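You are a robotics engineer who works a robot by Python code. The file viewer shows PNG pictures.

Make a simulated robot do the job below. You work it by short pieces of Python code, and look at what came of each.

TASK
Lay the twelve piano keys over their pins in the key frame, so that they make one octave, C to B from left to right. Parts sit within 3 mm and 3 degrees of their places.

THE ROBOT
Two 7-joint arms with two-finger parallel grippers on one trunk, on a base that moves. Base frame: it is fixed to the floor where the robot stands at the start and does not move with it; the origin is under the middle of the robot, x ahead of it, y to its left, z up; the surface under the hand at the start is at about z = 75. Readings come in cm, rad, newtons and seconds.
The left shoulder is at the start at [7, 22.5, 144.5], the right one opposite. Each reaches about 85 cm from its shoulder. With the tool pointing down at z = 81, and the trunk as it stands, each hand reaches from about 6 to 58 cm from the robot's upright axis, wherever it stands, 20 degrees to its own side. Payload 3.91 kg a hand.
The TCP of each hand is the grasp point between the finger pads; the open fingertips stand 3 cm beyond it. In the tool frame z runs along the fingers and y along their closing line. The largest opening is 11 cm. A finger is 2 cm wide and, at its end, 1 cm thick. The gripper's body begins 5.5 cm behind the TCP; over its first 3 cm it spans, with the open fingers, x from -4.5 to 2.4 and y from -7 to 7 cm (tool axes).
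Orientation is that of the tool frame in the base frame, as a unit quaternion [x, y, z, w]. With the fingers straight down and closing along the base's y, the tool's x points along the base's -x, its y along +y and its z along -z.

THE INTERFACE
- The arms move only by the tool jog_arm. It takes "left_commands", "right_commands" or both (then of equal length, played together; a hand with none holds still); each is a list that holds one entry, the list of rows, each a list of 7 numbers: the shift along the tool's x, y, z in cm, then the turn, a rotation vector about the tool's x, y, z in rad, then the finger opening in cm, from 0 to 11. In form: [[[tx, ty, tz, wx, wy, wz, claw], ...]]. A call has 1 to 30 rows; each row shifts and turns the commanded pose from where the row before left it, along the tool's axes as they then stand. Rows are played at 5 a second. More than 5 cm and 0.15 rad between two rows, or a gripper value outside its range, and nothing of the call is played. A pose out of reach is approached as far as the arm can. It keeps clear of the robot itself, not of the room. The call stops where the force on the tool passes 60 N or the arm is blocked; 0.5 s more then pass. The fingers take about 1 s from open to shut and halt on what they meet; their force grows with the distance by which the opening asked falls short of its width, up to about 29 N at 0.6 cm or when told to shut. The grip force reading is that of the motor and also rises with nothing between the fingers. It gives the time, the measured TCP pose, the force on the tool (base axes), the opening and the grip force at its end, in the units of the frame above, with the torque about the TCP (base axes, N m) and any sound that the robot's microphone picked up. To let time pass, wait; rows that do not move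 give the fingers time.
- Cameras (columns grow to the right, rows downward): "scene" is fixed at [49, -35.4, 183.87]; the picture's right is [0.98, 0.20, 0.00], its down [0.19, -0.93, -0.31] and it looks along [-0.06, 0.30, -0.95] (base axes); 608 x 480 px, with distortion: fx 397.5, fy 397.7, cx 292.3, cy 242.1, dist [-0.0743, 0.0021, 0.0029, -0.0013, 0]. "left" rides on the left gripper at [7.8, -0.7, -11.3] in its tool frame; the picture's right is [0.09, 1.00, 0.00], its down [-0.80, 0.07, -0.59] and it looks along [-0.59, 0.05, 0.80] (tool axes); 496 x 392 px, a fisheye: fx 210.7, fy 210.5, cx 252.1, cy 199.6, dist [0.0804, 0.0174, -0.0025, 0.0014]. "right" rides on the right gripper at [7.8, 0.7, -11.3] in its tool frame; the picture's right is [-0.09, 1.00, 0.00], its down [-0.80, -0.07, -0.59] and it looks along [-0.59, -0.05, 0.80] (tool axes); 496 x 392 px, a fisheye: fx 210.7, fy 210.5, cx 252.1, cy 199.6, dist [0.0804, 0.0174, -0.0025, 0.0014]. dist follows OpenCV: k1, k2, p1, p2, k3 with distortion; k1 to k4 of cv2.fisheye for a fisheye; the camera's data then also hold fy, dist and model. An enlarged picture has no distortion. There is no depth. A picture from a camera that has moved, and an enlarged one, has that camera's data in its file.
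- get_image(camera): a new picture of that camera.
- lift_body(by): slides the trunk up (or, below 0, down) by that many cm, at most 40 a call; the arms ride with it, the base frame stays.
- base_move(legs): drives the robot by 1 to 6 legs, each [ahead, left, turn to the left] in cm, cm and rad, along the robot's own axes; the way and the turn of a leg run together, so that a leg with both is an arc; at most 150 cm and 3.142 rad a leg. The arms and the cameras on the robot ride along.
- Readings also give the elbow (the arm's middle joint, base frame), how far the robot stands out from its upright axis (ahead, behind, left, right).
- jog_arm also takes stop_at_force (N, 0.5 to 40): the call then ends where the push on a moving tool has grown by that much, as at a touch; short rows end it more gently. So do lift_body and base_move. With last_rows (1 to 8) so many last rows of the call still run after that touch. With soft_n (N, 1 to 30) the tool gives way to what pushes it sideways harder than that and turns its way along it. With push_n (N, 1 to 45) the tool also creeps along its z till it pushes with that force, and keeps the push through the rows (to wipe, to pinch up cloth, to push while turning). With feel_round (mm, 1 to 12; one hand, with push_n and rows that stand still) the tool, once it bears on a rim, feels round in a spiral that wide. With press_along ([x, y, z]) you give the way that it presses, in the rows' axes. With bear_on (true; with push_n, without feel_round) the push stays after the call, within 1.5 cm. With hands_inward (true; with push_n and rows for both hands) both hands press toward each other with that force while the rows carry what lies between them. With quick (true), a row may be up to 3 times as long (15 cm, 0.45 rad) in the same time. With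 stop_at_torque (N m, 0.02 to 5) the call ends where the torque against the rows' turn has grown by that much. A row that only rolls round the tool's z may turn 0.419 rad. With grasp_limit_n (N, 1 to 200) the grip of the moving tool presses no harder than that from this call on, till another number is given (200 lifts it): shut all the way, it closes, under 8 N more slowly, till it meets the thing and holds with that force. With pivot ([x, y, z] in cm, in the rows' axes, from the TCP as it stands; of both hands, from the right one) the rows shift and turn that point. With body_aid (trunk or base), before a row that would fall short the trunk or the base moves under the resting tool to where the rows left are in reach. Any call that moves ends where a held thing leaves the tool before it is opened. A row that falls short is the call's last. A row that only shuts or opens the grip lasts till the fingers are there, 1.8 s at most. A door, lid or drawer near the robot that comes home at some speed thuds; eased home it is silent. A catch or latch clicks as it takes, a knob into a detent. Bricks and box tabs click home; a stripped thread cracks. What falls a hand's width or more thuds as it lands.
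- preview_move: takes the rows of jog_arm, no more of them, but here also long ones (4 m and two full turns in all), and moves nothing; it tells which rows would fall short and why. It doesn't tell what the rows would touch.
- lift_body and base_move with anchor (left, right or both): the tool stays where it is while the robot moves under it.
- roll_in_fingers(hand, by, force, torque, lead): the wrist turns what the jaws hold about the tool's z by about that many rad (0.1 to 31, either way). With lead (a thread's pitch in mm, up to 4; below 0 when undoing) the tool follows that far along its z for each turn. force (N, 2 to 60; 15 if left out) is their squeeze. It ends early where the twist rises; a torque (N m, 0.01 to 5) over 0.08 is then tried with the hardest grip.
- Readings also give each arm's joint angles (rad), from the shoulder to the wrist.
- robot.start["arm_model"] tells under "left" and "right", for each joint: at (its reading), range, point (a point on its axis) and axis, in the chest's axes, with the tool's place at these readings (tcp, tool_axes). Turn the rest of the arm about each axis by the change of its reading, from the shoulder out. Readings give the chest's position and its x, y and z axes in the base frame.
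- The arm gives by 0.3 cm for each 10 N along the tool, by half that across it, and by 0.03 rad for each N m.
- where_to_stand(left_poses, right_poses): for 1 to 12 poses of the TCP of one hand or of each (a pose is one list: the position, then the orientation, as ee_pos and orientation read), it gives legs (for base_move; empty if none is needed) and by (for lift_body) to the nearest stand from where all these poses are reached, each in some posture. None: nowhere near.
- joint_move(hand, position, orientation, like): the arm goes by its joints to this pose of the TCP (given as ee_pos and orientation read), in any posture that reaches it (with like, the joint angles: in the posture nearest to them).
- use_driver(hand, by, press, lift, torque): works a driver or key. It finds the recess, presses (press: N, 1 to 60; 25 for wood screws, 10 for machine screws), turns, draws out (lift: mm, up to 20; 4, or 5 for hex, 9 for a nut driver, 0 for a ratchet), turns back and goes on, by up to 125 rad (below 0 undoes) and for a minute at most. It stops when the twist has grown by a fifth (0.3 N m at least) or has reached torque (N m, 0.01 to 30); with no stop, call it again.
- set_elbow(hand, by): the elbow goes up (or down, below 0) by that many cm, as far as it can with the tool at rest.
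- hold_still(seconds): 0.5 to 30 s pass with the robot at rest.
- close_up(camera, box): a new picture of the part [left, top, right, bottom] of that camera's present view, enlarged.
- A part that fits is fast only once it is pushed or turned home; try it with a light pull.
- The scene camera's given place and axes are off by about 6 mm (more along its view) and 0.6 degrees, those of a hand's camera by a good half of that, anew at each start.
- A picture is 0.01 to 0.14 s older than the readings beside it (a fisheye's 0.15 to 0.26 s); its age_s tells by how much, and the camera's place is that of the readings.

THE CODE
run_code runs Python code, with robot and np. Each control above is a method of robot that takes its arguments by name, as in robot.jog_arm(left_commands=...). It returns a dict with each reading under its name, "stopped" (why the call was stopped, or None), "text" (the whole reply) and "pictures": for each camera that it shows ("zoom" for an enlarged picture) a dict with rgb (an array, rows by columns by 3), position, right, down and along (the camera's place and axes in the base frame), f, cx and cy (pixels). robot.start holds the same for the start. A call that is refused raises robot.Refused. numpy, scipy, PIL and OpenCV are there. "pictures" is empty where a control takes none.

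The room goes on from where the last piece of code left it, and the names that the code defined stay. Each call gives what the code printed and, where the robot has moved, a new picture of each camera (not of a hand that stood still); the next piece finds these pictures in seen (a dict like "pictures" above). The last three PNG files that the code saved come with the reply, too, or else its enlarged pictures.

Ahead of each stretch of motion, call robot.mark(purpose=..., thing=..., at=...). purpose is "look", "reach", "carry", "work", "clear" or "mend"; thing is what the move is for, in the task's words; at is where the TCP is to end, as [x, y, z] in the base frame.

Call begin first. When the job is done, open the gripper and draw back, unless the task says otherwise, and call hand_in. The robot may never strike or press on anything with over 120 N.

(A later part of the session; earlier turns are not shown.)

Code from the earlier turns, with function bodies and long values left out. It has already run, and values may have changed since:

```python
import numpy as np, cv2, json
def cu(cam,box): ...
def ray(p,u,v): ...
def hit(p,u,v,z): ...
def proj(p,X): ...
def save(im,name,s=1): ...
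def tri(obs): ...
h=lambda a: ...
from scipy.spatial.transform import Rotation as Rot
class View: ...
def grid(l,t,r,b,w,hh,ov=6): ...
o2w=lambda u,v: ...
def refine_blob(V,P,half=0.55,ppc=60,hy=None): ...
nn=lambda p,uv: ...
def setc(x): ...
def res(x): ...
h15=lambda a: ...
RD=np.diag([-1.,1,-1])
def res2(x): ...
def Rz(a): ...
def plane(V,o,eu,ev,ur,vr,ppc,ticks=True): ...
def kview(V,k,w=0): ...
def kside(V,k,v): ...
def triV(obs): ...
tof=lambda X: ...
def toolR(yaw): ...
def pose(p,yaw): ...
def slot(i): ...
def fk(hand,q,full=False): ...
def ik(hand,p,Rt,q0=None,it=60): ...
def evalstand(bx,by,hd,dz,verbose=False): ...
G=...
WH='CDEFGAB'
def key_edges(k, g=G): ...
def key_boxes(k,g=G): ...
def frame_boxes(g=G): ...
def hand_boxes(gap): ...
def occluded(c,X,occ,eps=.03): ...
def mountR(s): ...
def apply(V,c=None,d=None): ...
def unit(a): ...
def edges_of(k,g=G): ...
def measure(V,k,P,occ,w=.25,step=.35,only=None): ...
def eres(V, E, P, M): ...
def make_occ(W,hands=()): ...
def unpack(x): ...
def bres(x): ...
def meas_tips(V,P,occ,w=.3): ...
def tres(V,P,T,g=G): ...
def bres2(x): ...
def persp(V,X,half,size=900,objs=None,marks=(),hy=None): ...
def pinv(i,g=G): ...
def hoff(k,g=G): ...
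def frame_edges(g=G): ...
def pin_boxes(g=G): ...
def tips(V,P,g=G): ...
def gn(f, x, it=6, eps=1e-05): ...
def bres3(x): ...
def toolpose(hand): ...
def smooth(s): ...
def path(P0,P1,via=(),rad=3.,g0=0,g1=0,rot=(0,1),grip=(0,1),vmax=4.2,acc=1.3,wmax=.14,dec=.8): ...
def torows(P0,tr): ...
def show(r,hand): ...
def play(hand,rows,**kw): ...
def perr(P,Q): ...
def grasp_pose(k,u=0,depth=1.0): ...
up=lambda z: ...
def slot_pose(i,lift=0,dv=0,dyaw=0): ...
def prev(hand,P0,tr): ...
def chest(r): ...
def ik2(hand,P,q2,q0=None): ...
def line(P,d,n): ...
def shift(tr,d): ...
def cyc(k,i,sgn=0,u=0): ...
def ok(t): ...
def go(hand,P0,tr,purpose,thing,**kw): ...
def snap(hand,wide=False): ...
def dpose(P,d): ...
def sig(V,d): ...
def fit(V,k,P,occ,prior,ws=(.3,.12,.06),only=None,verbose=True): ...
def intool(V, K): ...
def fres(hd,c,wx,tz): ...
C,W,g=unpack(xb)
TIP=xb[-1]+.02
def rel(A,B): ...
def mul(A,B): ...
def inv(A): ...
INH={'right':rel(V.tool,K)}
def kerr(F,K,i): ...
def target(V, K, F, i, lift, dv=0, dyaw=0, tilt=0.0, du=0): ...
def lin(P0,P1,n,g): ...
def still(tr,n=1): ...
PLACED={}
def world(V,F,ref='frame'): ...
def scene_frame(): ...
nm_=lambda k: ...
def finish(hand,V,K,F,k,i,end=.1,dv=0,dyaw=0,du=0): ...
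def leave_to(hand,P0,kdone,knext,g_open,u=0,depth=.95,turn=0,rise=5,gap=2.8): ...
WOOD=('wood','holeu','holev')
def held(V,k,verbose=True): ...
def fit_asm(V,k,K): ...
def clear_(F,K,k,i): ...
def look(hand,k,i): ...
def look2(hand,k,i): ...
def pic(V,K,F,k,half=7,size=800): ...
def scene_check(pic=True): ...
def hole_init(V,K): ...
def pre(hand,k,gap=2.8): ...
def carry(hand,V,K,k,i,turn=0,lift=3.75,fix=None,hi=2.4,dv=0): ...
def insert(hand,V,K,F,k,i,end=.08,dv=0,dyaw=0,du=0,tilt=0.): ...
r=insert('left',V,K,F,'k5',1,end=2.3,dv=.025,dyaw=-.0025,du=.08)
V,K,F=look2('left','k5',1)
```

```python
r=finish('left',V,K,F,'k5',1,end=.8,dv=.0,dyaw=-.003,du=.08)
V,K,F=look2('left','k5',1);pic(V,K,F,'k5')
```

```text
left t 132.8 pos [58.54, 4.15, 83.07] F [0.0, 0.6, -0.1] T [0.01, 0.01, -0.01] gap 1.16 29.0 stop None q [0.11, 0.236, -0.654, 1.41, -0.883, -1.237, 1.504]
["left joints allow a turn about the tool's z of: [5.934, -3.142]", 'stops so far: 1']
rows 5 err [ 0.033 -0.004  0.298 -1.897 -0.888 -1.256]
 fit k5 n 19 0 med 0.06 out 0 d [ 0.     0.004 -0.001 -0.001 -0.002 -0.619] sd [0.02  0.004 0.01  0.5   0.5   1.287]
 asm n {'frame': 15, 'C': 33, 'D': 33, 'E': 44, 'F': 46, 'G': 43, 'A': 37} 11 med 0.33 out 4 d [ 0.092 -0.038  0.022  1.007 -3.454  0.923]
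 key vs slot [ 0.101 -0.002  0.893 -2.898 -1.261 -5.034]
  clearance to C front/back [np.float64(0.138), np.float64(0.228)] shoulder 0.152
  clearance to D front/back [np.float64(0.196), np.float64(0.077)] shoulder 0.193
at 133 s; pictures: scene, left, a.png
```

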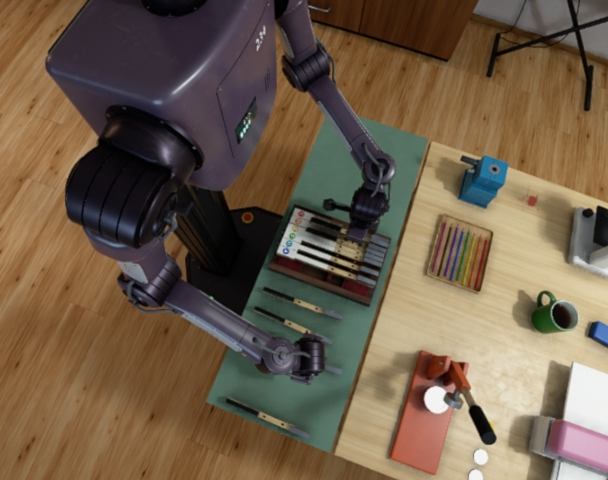

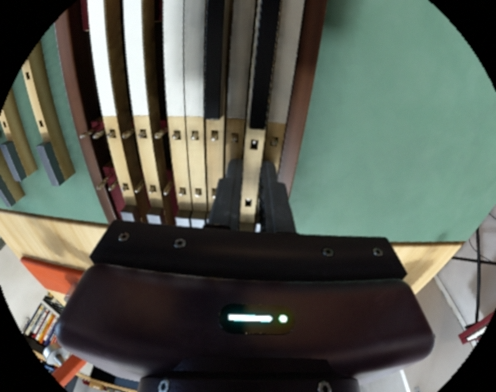

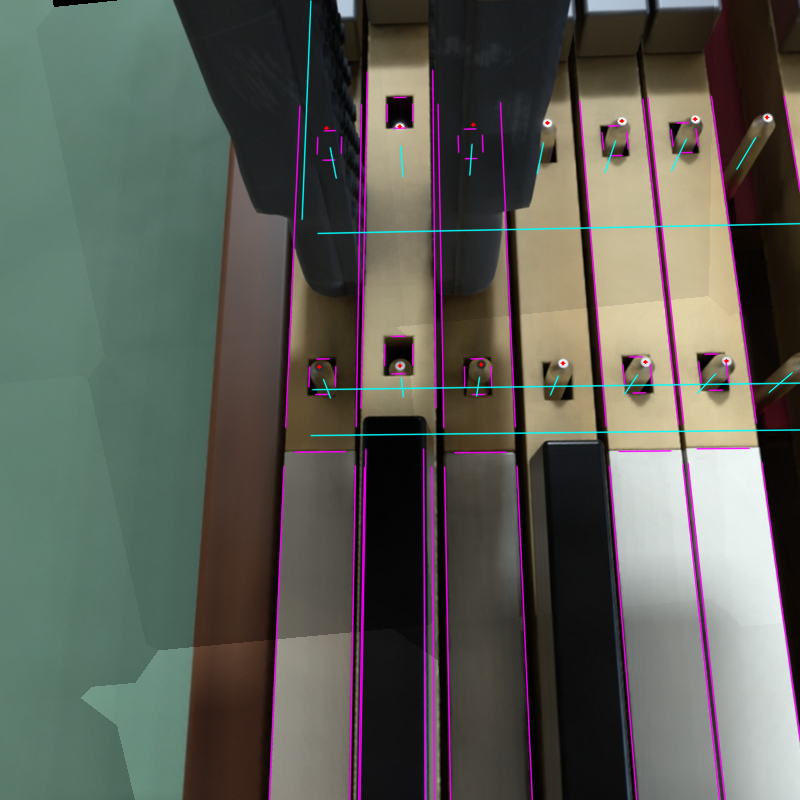

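```python
W['k5']=slot_pose(1);PLACED[1]='k5'
def park(hand,P0,k,to):
    r=go(hand,P0,[(P0[0],P0[1],1.7)],'clear',nm_(k))
    if r is None or r['stopped'] or r[hand+'_finger_gap']<1.5: return None
    tr=path(P0,(np.array(to,float),P0[1]),[P0[0]+up(5)],2.5,1.7,6,grip=(4,-1))
    return go(hand,P0,tr,'clear',nm_(k))
r=park('left',world(V,F),'k5',[55,25,91])
if r:
    _=scene_check()
    V,K=pre('right','B')
    if abs(intool(V,K)[1])<.2:
        r=carry('right',V,K,'B',11,lift=3.15,dv=-.05)
        if r: V,K,F=look('right','B',11);pic(V,K,F,'B')
```

```text
left t 133.6 pos [58.46, 4.25, 83.01] F [0.3, 0.3, 0.5] T [-0.03, -0.01, 0.02] gap 1.77 0.0 stop None q [0.112, 0.244, -0.67, 1.415, -0.871, -1.232, 1.501]
["left joints allow a turn about the tool's z of: [5.934, -3.142]", 'stops so far: 1']
rows 1 err [-0.047  0.115 -0.159  4.399 -9.906 -6.819]
left t 136.1 pos [55.2, 25.13, 90.85] F [0.6, 0.1, 0.5] T [-0.01, -0.01, 0.0] gap 5.87 0.1 stop None q [-0.393, -0.103, 0.405, 1.943, -1.206, -1.496, 0.784]
["left joints allow a turn about the tool's z of: [4.014, -4.363]", 'stops so far: 1']
rows 11 err [ 0.165  0.095 -0.079 -3.911 -5.942 -7.177]
frame moved [ 0.022  0.    -1.866]
C C u v yaw [ 0.045  0.017 -1.233] front v 0.04 back v 0.006
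C# k5 u v yaw [ -0.016  -0.008 -14.423] front v 0.178 back v -0.144
D D u v yaw [ 0.007  0.02  -1.546] front v 0.047 back v 0.005
D# k4 u v yaw [-0.     0.009 -2.279] front v 0.039 back v -0.012
E E u v yaw [-0.     0.008  1.275] front v -0.015 back v 0.02
F F u v yaw [ 0.031  0.033 -0.282] front v 0.038 back v 0.03
G G u v yaw [-0.01   0.041 -0.073] front v 0.042 back v 0.04
A A u v yaw [-0.02   0.039  0.023] front v 0.038 back v 0.039
 fit B n 105 0 med 0.38 out 0 d [ 0.08  -0.005 -0.132  0.073  0.347  0.781] sd [0.013 0.003 0.024 1.998 1.739 0.363]
 tips in key [-0.075  0.118 -1.048  3.925 -0.257 -3.141]
right t 136.9 pos [51.63, -30.46, 78.95] F [1.1, -0.1, 0.9] T [0.0, 0.09, -0.01] gap 1.14 29.3 stop None q [-0.23, 0.154, 0.127, 1.435, -0.489, -1.178, 0.307]
["right joints allow a turn about the tool's z of: [1.745, -5.236]", 'stops so far: 1']
rows 1 err [ 0.147 -0.049 -0.198  1.215 -1.436 -0.681]
right t 140.4 pos [56.08, -9.33, 84.88] F [-0.4, 0.6, -1.3] T [-0.02, 0.0, 0.01] gap 1.13 28.9 stop None q [-0.133, 0.119, -0.471, 1.581, -0.246, -1.403, 0.719]
["right joints allow a turn about the tool's z of: [2.443, -5.934]", 'stops so far: 1']
rows 14 err [-0.039 -0.128 -0.18  -4.448  1.242  6.814]
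 fit B n 84 0 med 0.22 out 0 d [ 0.018  0.009 -0.008  0.087  0.853  2.593] sd [0.013 0.004 0.025 2.995 3.006 0.469]
 in tool [-0.091 -0.009 -1.041 -0.087 -1.11  -2.593]
 asm n {'frame': 11, 'C': 11, 'D': 31, 'E': 47, 'F': 48, 'G': 48, 'A': 43} 8 med 0.3 out 0 d [-0.    -0.156 -0.086 -0.689 -1.391  2.101]
 key vs slot [-0.032 -0.025  3.043 -3.665  3.493  7.308]
at 140 s; pictures: scene, right, left, b.png, a.png
```

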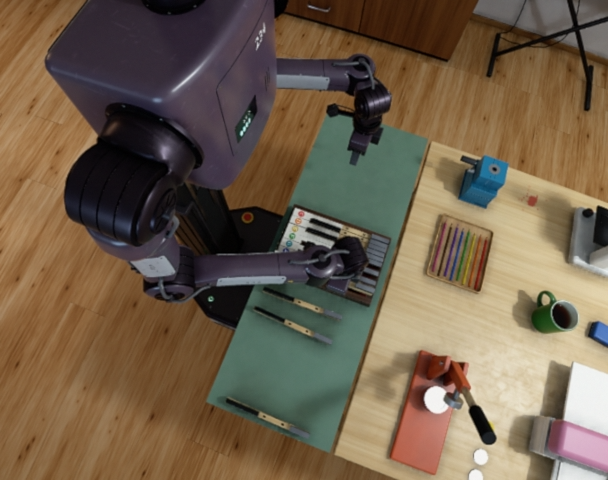

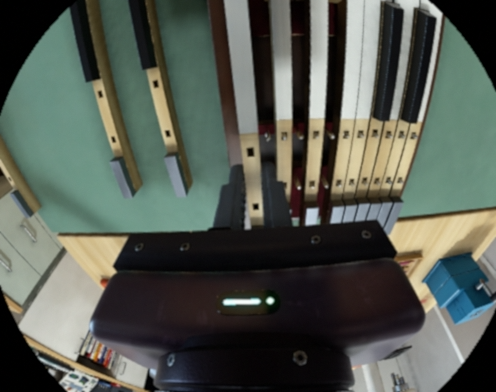

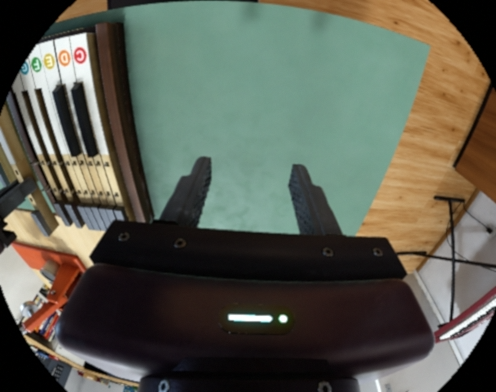

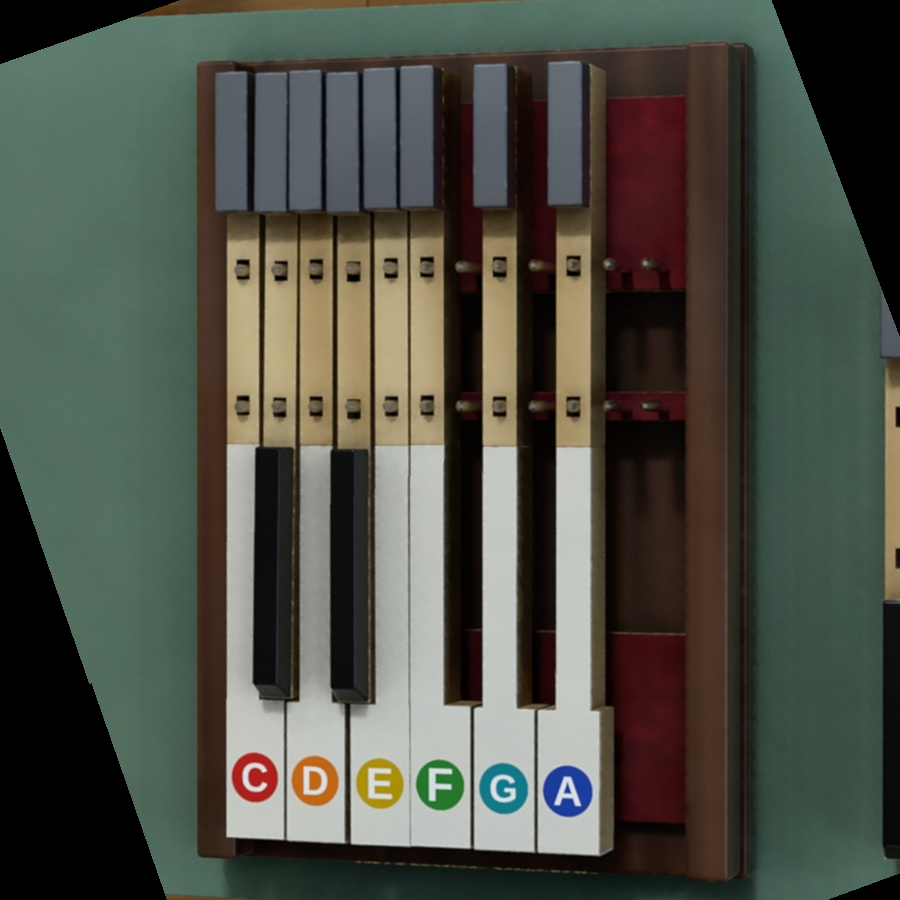

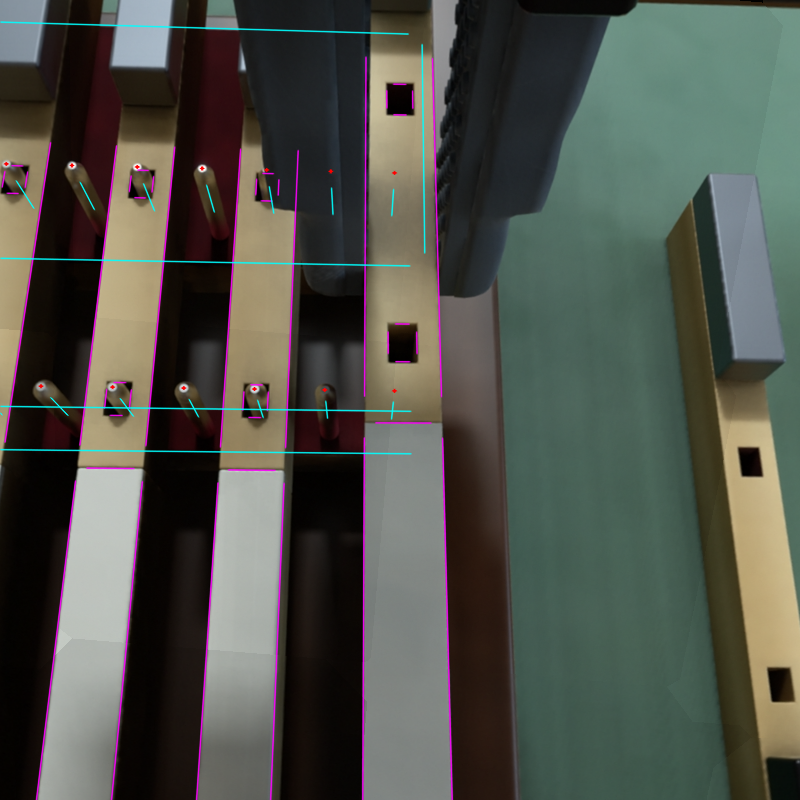

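```python
r=insert('right',V,K,F,'B',11,end=.95,dv=-.015,dyaw=.0035,du=-.02)
V,K,F=look2('right','B',11);pic(V,K,F,'B')
```

```text
right t 142.2 pos [56.15, -9.32, 82.88] F [0.6, 0.6, -0.6] T [-0.02, 0.0, -0.02] gap 1.13 29.3 stop None q [-0.106, 0.119, -0.492, 1.501, -0.227, -1.346, 0.724]
["right joints allow a turn about the tool's z of: [2.094, -5.934]", 'stops so far: 1']
rows 7 err [ 0.093  0.059  0.008  0.289 -0.611 -5.843]
 fit B n 68 0 med 0.17 out 0 d [-0.001 -0.002  0.    -0.001  0.041 -0.392] sd [0.008 0.003 0.01  0.5   0.498 0.46 ]
 asm n {'frame': 6, 'D': 21, 'E': 45, 'F': 47, 'G': 48, 'A': 40} 8 med 0.35 out 1 d [ 0.06  -0.067 -0.212 -0.179 -3.092  0.13 ]
 key vs slot [ 0.034 -0.046  1.087 -3.89   4.633 -0.763]
at 142 s; pictures: scene, right, a.png
```

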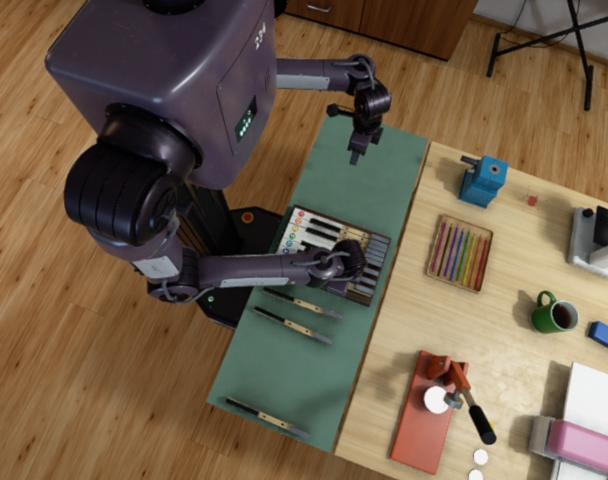

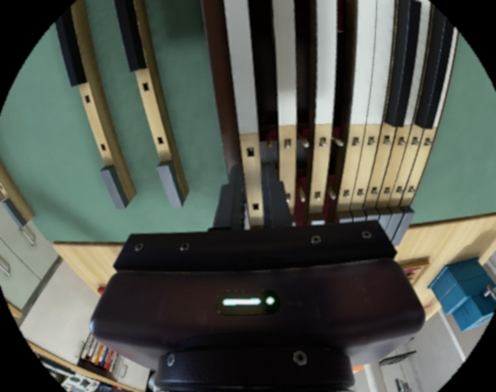

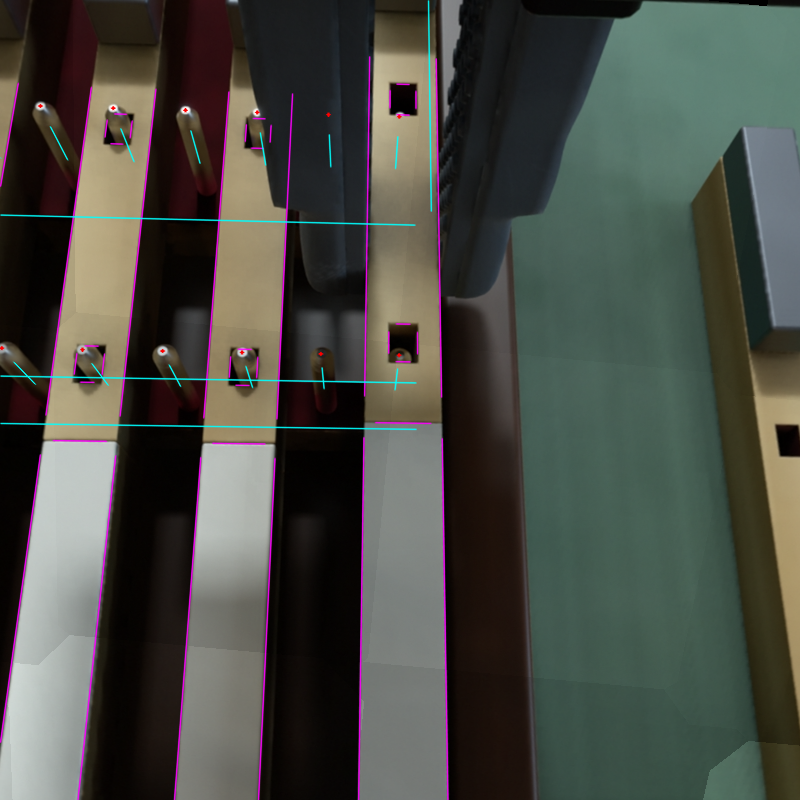

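```python
r=finish('right',V,K,F,'B',11,end=.17,dv=-.045,dyaw=-.0007,du=-.02)
V,K,F=look2('right','B',11);pic(V,K,F,'B');e=kerr(F,K,11)
if not r['stopped'] and e[2]<.35 and abs(e[1]-.018*e[5])<.13:
    W['B']=mul(W['frame'],(np.array([e[0],pinv(11)+e[1],G['H']]),Rz(e[5]/1e3)));PLACED[11]='B'
    r=leave_to('right',world(V,F),'B','k1',1.5,depth=.55)
    if r:
        V,K=pre('right','k1')
        _=scene_check()
```

```text
right t 143.1 pos [56.19, -9.45, 81.96] F [0.3, 1.1, -0.9] T [0.02, 0.0, 0.05] gap 1.13 29.0 stop None q [-0.099, 0.119, -0.496, 1.47, -0.222, -1.319, 0.723]
["right joints allow a turn about the tool's z of: [1.92, -5.934]", 'stops so far: 1']
rows 4 err [ 0.13   0.022  0.12   1.523 -0.508  1.61 ]
 fit B n 68 0 med 0.16 out 1 d [-0.001 -0.001 -0.001  0.001  0.028 -0.495] sd [0.008 0.004 0.01  0.5   0.498 0.463]
 asm n {'frame': 7, 'D': 15, 'E': 45, 'F': 46, 'G': 47, 'A': 38} 10 med 0.34 out 2 d [ 0.119 -0.04  -0.235 -0.69  -2.994  0.378]
 key vs slot [ 0.051 -0.046  0.308 -1.853  4.011  0.557]
right t 143.8 pos [56.16, -9.45, 81.96] F [0.6, 0.9, 0.1] T [0.06, 0.01, 0.0] gap 1.46 0.6 stop None q [-0.101, 0.119, -0.494, 1.47, -0.223, -1.318, 0.721]
["right joints allow a turn about the tool's z of: [1.92, -5.934]", 'stops so far: 1']
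rows 1 err [ 0.014 -0.164 -0.373 -0.888 -2.553  0.738]
right t 146.1 pos [49.57, -16.64, 79.15] F [-0.3, -1.6, 0.2] T [-0.02, -0.02, 0.0] gap 2.86 0.1 stop None q [-0.305, 0.237, -0.337, 1.573, -0.295, -1.18, 0.67]
["right joints allow a turn about the tool's z of: [1.745, -5.76]", 'stops so far: 1']
rows 11 err [-0.086 -0.097 -0.511  4.657 -6.249 -2.122]
 fit k1 n 54 0 med 0.26 out 4 d [ 0.282 -0.026 -0.52   0.044 -0.264 -0.671] sd [0.026 0.003 0.051 2.    1.985 1.053]
 tips in key [-0.263  0.042 -0.54   4.623 -5.977 -1.452]
frame moved [ 0.019  0.    -0.396]
C C u v yaw [ 0.045  0.017 -1.231] front v 0.04 back v 0.006
C# k5 u v yaw [ -0.016  -0.008 -14.447] front v 0.178 back v -0.145
D D u v yaw [ 0.008  0.02  -1.536] front v 0.047 back v 0.005
D# k4 u v yaw [-0.    0.01 -2.29] front v 0.039 back v -0.012
E E u v yaw [0.    0.008 1.263] front v -0.014 back v 0.02
F F u v yaw [ 0.032  0.033 -0.283] front v 0.038 back v 0.03
G G u v yaw [-0.01   0.041 -0.082] front v 0.042 back v 0.04
A A u v yaw [-0.021  0.038 -0.248] front v 0.043 back v 0.036
B B u v yaw [ 0.098 -0.032  2.179] front v -0.071 back v -0.011
at 146 s; pictures: scene, right, a.png, b.png
```

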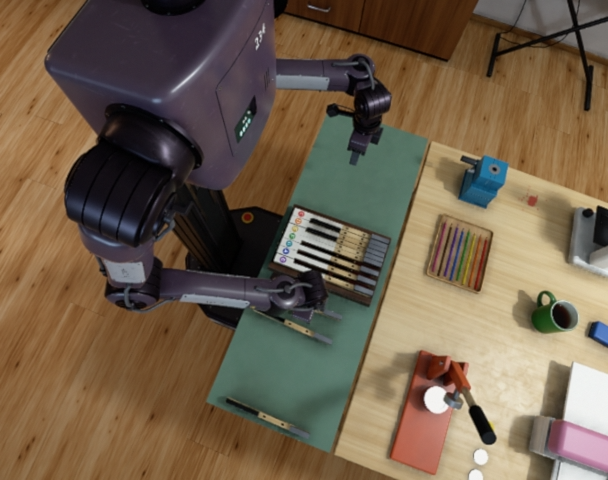

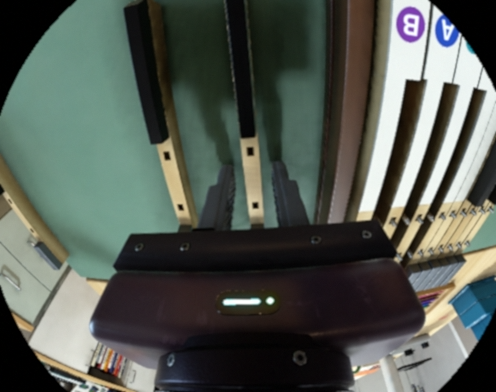

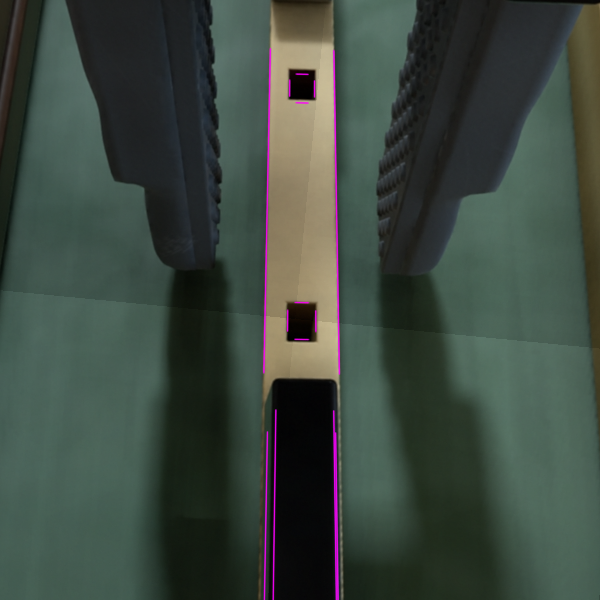

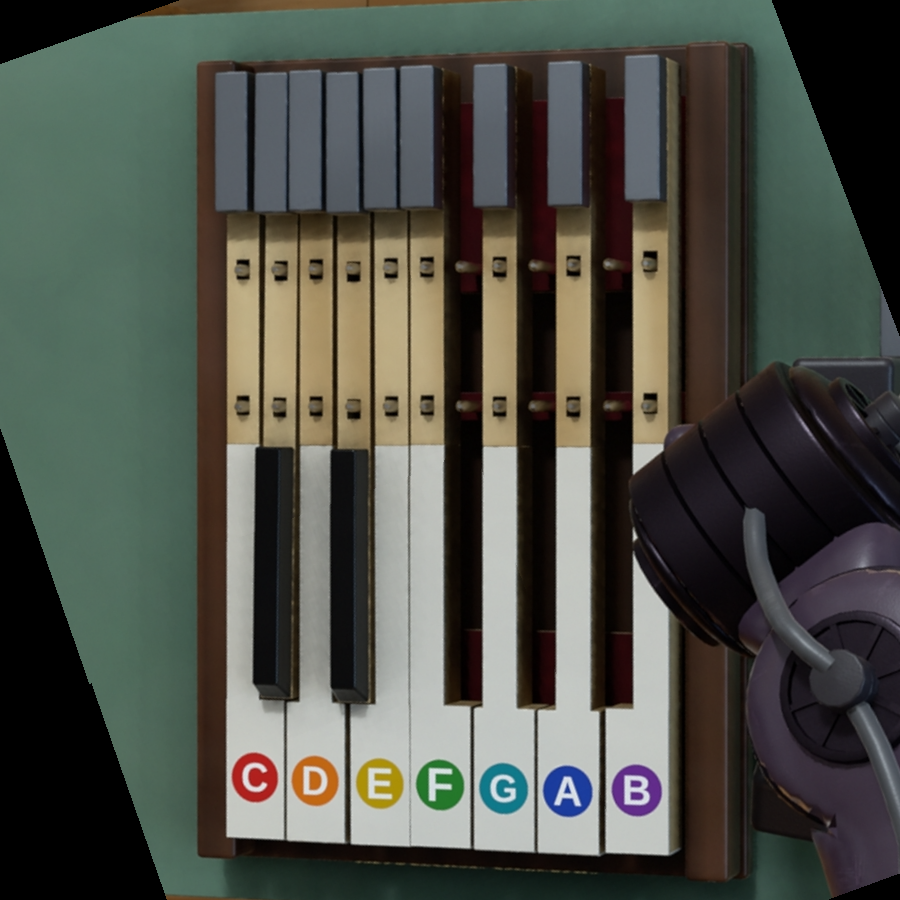

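```python
fit_old=fit
def fit(V,k,P,occ,prior,ws=(.3,.12,.06),only=None,verbose=True):
    if k=='frame' or V.cam=='scene': return fit_old(V,k,P,occ,prior,ws,only,verbose)
    x=np.zeros(7);occ=dict(occ)
    for w in ws:
        Q=dpose(P,x);occ[k]=(Q,key_boxes(k));M=measure(V,k,Q,occ,w,step=.25,only=only)
        if len(M)<6: print('too few',k);return P
        def f(x):
            g=dict(G);g['hw']=.622+x[6];e,d=eres(V,edges_of(k,g),dpose(P,x),M);return e/sig(V,d),x/np.r_[prior,.02]
        x,cov,(a,b)=gn(f,x,4)
    if verbose: print(' fit',k,'n',len(M),'med',np.median(np.abs(a)).round(2),'out',int((np.abs(a)>2).sum()),'d',x*[1,1,1,1e3,1e3,1e3,1])
    return dpose(P,x)
V,K=pre('right','k1');t=intool(V,K)
import shutil;shutil.copy('a.png','b.png')
r=carry('right',V,K,'k1',6,fix=.58 if abs(t[2]+.58)>.1 else None,dv=0)
if r: V,K,F=look('right','k1',6);pic(V,K,F,'k1')
```

```text
fit k1 n 72 med 0.2 out 0 d [ 0.094 -0.01  -0.155 -0.005  0.186 -0.719 -0.014]
 tips in key [-0.075  0.027 -0.906  4.674 -6.426 -1.403]
right t 147.0 pos [49.64, -16.7, 79.62] F [-0.3, -1.6, 0.5] T [-0.04, 0.01, -0.01] gap 1.13 29.1 stop None q [-0.311, 0.234, -0.33, 1.585, -0.302, -1.19, 0.668]
["right joints allow a turn about the tool's z of: [1.745, -5.76]", 'stops so far: 1']
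rows 2 err [ 0.055 -0.083 -0.109 -3.318  0.215  0.474]
right t 149.5 pos [57.21, -2.65, 86.04] F [0.2, 0.1, -0.9] T [0.0, 0.02, -0.02] gap 1.13 29.1 stop None q [-0.03, 0.059, -0.642, 1.504, -0.202, -1.44, 0.846]
["right joints allow a turn about the tool's z of: [2.269, -6.109]", 'stops so far: 1']
rows 12 err [ 0.151 -0.075 -0.181 -2.164  1.126 -3.026]
 fit k1 n 28 med 0.4 out 3 d [-0.029  0.006  0.004  0.     1.896  1.27   0.002]
 in tool [-0.026 -0.006 -0.583 -0.004 -8.322 -1.27 ]
 asm n {'frame': 5, 'C': 35, 'D': 48, 'E': 43, 'F': 38, 'G': 19, 'A': 45, 'B': 48} 13 med 0.3 out 1 d [ 0.116 -0.027 -0.149  0.307 -3.34   0.911]
 key vs slot [ 0.022 -0.046  3.722 -2.469  6.364 -2.666]
  clearance to F front/back [np.float64(0.15), np.float64(0.204)] shoulder 0.09
  clearance to G front/back [np.float64(0.039), np.float64(-0.018)] shoulder 0.131
at 150 s; pictures: scene, right, b.png, a.png
```

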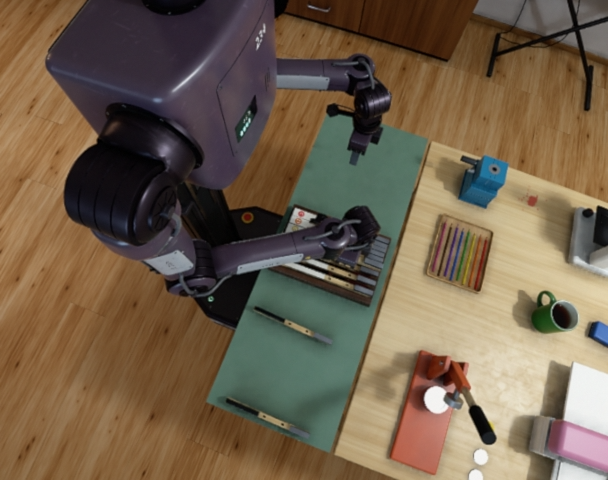

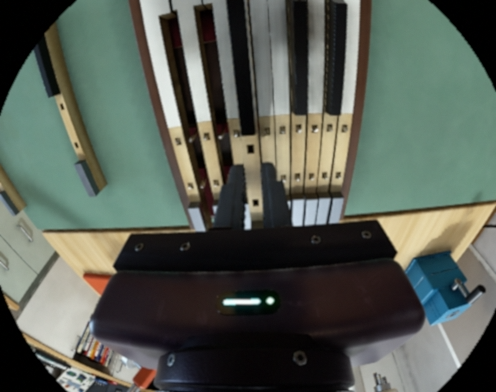

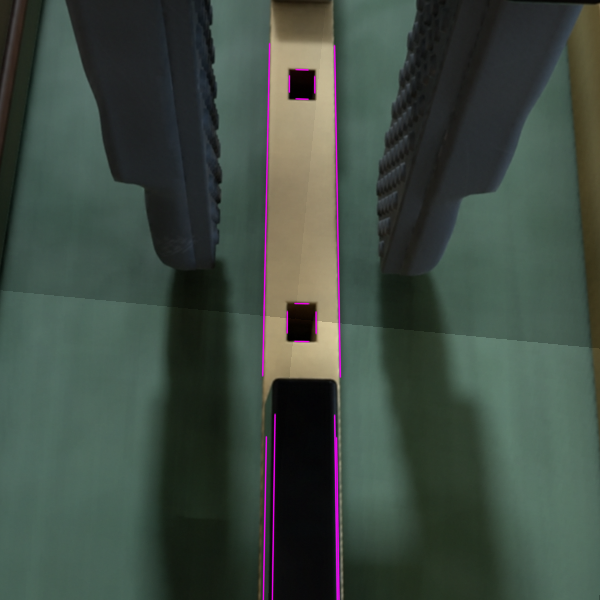

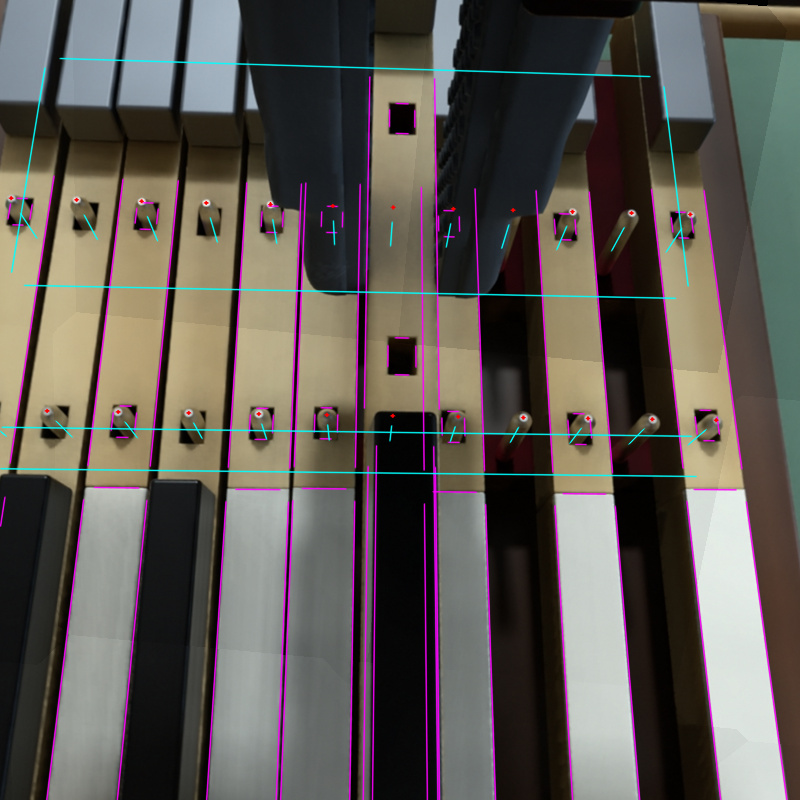

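```python
r=insert('right',V,K,F,'k1',6,end=2.3,dv=.05,dyaw=-.002,du=.06)
V,K,F=look2('right','k1',6);pic(V,K,F,'k1')
```

```text
right t 151.1 pos [57.36, -2.57, 84.48] F [0.5, 0.2, -1.3] T [0.01, 0.03, 0.01] gap 1.13 29.2 stop None q [-0.016, 0.058, -0.654, 1.454, -0.194, -1.4, 0.848]
["right joints allow a turn about the tool's z of: [1.92, -6.109]", 'stops so far: 1']
rows 6 err [-0.159 -0.     0.021 -2.235  0.351 -0.875]
 fit k1 n 23 med 0.1 out 1 d [ 0.     0.004 -0.     0.     0.001  0.168 -0.003]
 asm n {'frame': 3, 'C': 34, 'D': 48, 'E': 41, 'F': 35, 'G': 20, 'A': 45, 'B': 47} 13 med 0.34 out 2 d [-0.013 -0.029 -0.105 -2.189 -3.475 -0.032]
 key vs slot [ 0.03   0.041  2.275 -2.209  6.853 -1.759]
  clearance to F front/back [np.float64(0.075), np.float64(0.108)] shoulder 0.099
  clearance to G front/back [np.float64(0.115), np.float64(0.077)] shoulder 0.14
at 151 s; pictures: scene, right, a.png
```

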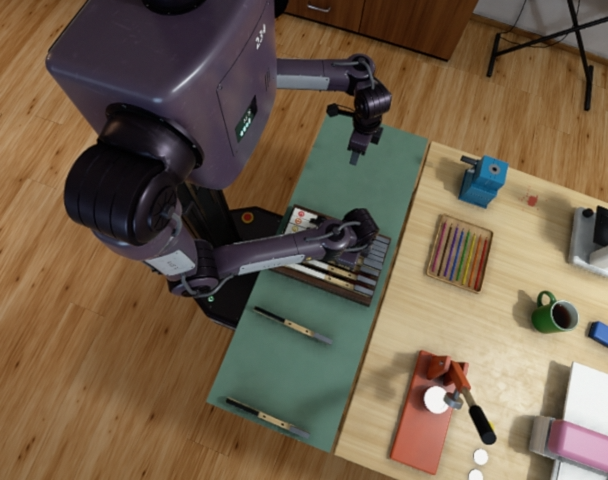

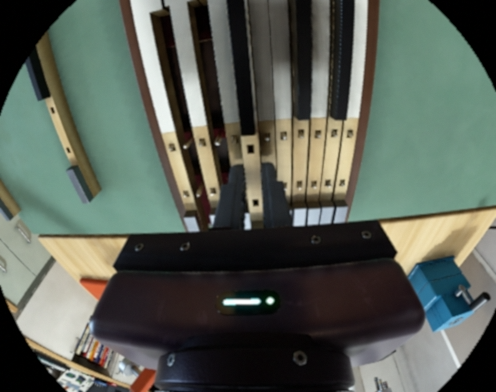

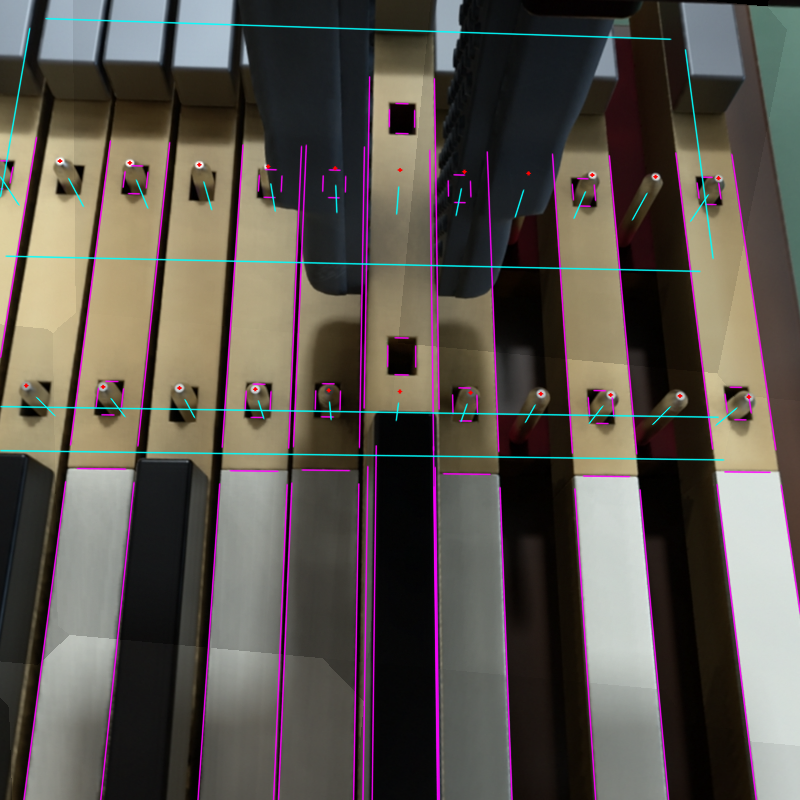

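```python
r=finish('right',V,K,F,'k1',6,end=.76,dv=.03,dyaw=-.0017,du=.06)
V,K,F=look2('right','k1',6);pic(V,K,F,'k1');shutil.copy('a.png','c.png');e=kerr(F,K,6)
if not r['stopped'] and e[2]<1. and abs(e[5])<7 and r['right_wrist_force'][2]<1.5:
    W['k1']=slot_pose(6);PLACED[6]='k1'
    r=leave_to('right',world(V,F),'k1','k2',1.7,depth=.5)
    if r:
        V,K=pre('right','k2')
        _=scene_check()
```

```text
right t 152.4 pos [57.52, -2.72, 83.09] F [0.2, -0.7, -1.2] T [-0.06, 0.01, 0.02] gap 1.13 28.7 stop None q [0.002, 0.054, -0.665, 1.396, -0.185, -1.358, 0.846]
["right joints allow a turn about the tool's z of: [1.745, -6.109]", 'stops so far: 1']
rows 5 err [ 0.136 -0.012  0.016  1.647  0.947  0.661]
 fit k1 n 25 med 0.2 out 0 d [ 0.    -0.    -0.     0.     0.004  0.651 -0.009]
 asm n {'frame': 1, 'C': 32, 'D': 35, 'E': 40, 'F': 32, 'G': 17, 'A': 45, 'B': 47} 13 med 0.33 out 1 d [ 0.095 -0.047 -0.195  0.912 -2.704  0.39 ]
 key vs slot [ 0.083  0.044  0.869 -3.661  7.03  -0.983]
  clearance to F front/back [np.float64(0.085), np.float64(0.1)] shoulder 0.152
  clearance to G front/back [np.float64(0.105), np.float64(0.085)] shoulder 0.193
right t 153.4 pos [57.49, -2.69, 83.09] F [-0.2, -0.3, 0.2] T [0.01, -0.01, 0.0] gap 1.74 0.1 stop None q [0.002, 0.054, -0.667, 1.395, -0.183, -1.358, 0.846]
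["right joints allow a turn about the tool's z of: [1.745, -6.109]", 'stops so far: 1']
rows 1 err [ 0.041 -0.034 -0.199  0.037 -2.205  0.794]
right t 156.4 pos [48.35, -22.81, 79.42] F [-0.1, -0.1, -0.7] T [0.01, 0.01, -0.02] gap 2.86 0.0 stop None q [-0.375, 0.206, -0.108, 1.6, -0.389, -1.168, 0.597]
["right joints allow a turn about the tool's z of: [1.571, -5.585]", 'stops so far: 1']
rows 14 err [ 0.259 -0.09  -0.213  1.049 -5.799 -0.942]
 fit k2 n 72 med 0.3 out 0 d [ 0.069 -0.007 -0.114 -0.003  0.203 -0.848 -0.013]
 tips in key [ 0.141  0.017 -0.598  1.387 -5.932 -0.094]
frame moved [ 0.023 -0.    -0.974]
C C u v yaw [ 0.045  0.017 -1.237] front v 0.04 back v 0.006
C# k5 u v yaw [ -0.016  -0.008 -14.45 ] front v 0.178 back v -0.145
D D u v yaw [ 0.008  0.02  -1.555] front v 0.048 back v 0.005
D# k4 u v yaw [-0.     0.01  -2.371] front v 0.04 back v -0.013
E E u v yaw [0.    0.008 1.276] front v -0.015 back v 0.021
F F u v yaw [0.031 0.034 0.946] front v 0.017 back v 0.043
F# k1 u v yaw [ 0.     0.025 -5.972] front v 0.102 back v -0.031
G G u v yaw [-0.009  0.027 -0.758] front v 0.041 back v 0.02
A A u v yaw [-0.021  0.038 -0.226] front v 0.042 back v 0.036
B B u v yaw [ 0.098 -0.032  2.251] front v -0.073 back v -0.011
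at 156 s; pictures: scene, right, c.png, a.png, b.png
```

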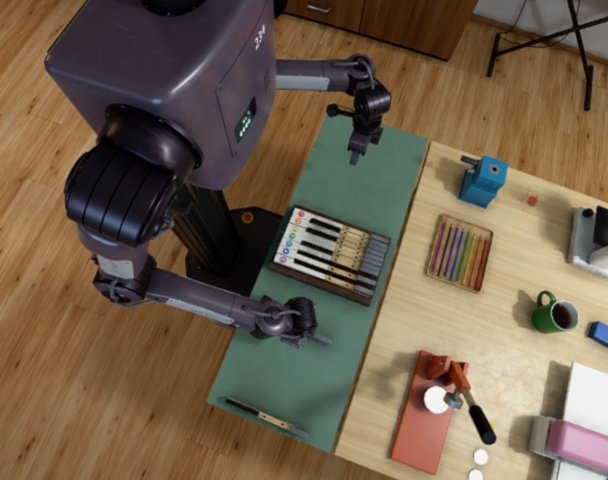

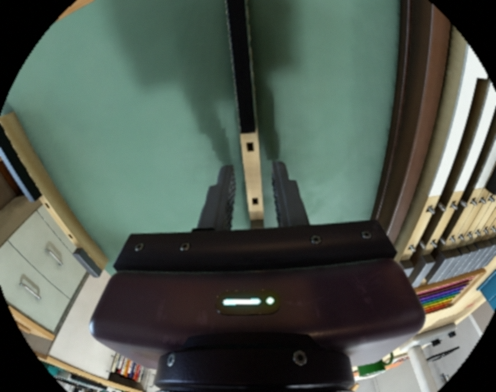

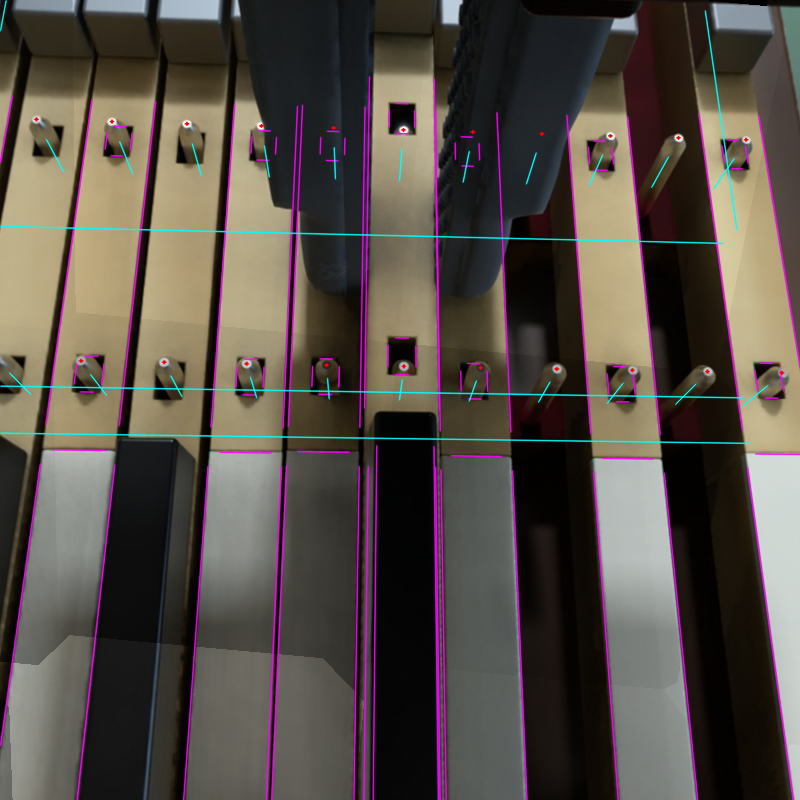

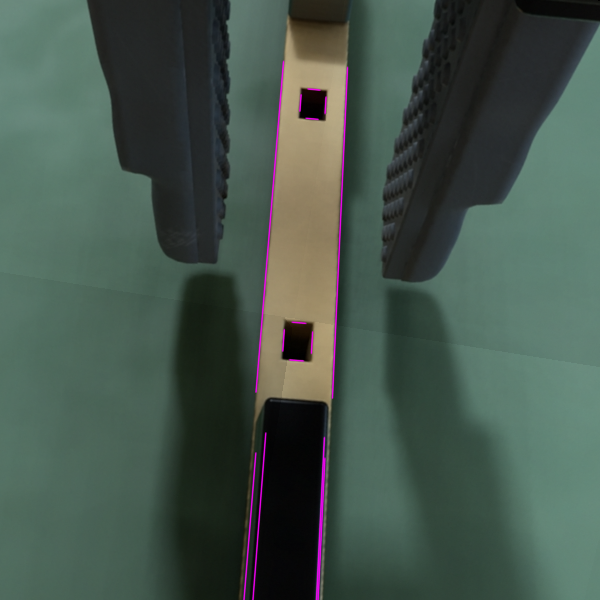

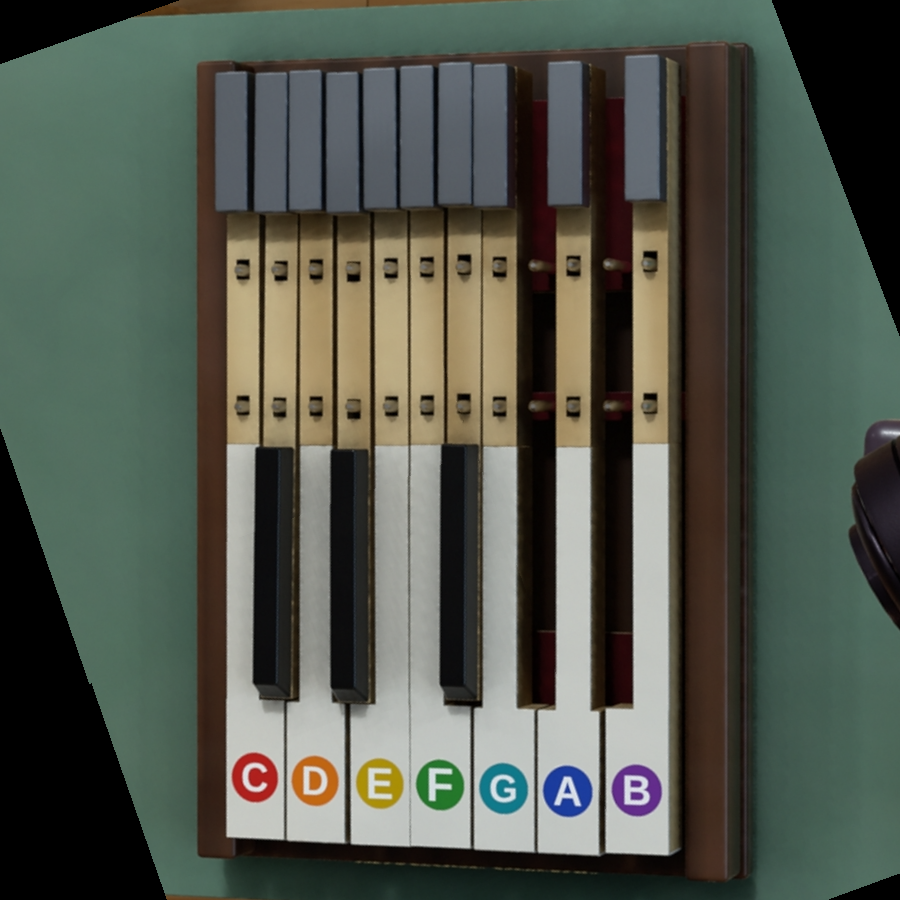

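```python
r=carry('right',V,K,'k2',8,dv=.05)
if r: V,K,F=look('right','k2',8);pic(V,K,F,'k2')
```

```text
right t 157.1 pos [48.31, -22.78, 79.48] F [0.2, -0.1, 0.5] T [-0.01, -0.04, -0.01] gap 1.17 28.9 stop None q [-0.377, 0.206, -0.108, 1.602, -0.389, -1.169, 0.597]
["right joints allow a turn about the tool's z of: [1.571, -5.585]", 'stops so far: 1']
rows 1 err [ 0.072  0.018 -0.074 -0.033  1.508 -0.749]
right t 159.8 pos [56.95, -5.09, 85.88] F [0.6, -0.6, -1.0] T [0.01, 0.03, 0.01] gap 1.17 29.1 stop None q [-0.068, 0.087, -0.571, 1.55, -0.267, -1.436, 0.836]
["right joints allow a turn about the tool's z of: [2.443, -6.109]", 'stops so far: 1']
rows 13 err [-0.042  0.093 -0.166  2.974  4.526  3.924]
 fit k2 n 34 med 0.31 out 0 d [ 0.083 -0.007  0.01  -0.019  0.138 -0.574 -0.022]
 in tool [ 0.076  0.007 -0.609  0.02  -6.07   0.573]
 asm n {'frame': 5, 'C': 33, 'D': 35, 'E': 48, 'F': 44, 'G': 20, 'A': 21, 'B': 45} 11 med 0.31 out 0 d [ 0.072  0.021 -0.099  0.267  0.005  1.659]
 key vs slot [-0.048  0.124  3.694  2.691  4.658  1.691]
  clearance to G front/back [np.float64(0.027), np.float64(-0.028)] shoulder 0.061
  clearance to A front/back [np.float64(0.164), np.float64(0.207)] shoulder 0.073
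at 160 s; pictures: scene, right, a.png
```

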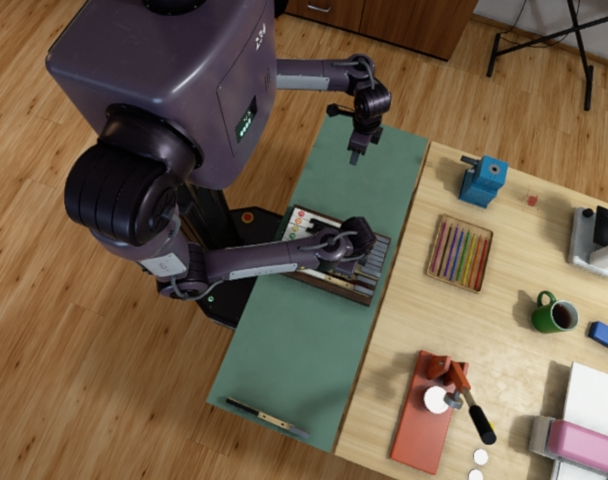

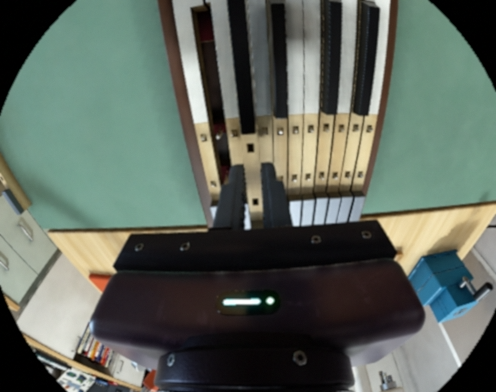

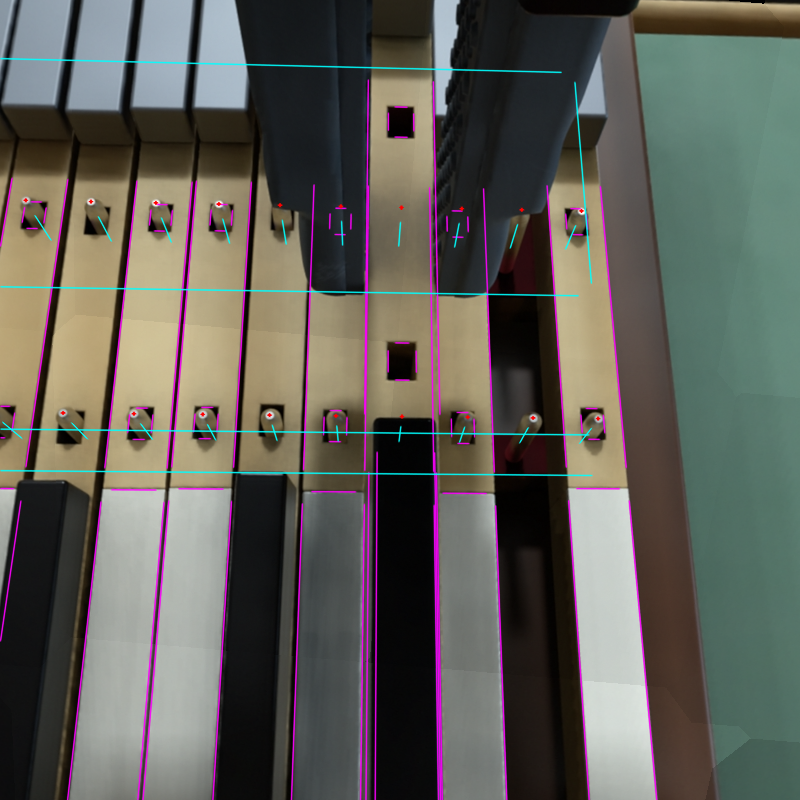

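```python
r=insert('right',V,K,F,'k2',8,end=3.38,dv=.025,dyaw=.001,du=.05)
V,K,F=look2('right','k2',8);pic(V,K,F,'k2')
```

```text
right t 160.6 pos [57.12, -5.36, 85.67] F [0.0, -0.9, -0.5] T [-0.03, 0.05, 0.0] gap 1.17 29.0 stop None q [-0.065, 0.086, -0.569, 1.539, -0.267, -1.428, 0.833]
["right joints allow a turn about the tool's z of: [2.443, -6.109]", 'stops so far: 1']
rows 3 err [ 0.017 -0.062  0.081 -1.266 -2.134 -1.856]
 fit k2 n 16 med 0.07 out 0 d [ 0.     0.014 -0.     0.     0.    -0.198 -0.006]
 asm n {'frame': 3, 'C': 33, 'D': 35, 'E': 47, 'F': 41, 'G': 38, 'A': 20, 'B': 45} 11 med 0.27 out 0 d [ 0.071 -0.014 -0.053 -0.535 -2.228 -0.971]
 key vs slot [0.094 0.005 3.413 2.224 4.76  1.575]
  clearance to G front/back [np.float64(0.145), np.float64(0.093)] shoulder 0.203
  clearance to A front/back [np.float64(0.045), np.float64(0.086)] shoulder 0.215
at 161 s; pictures: scene, a.png
```

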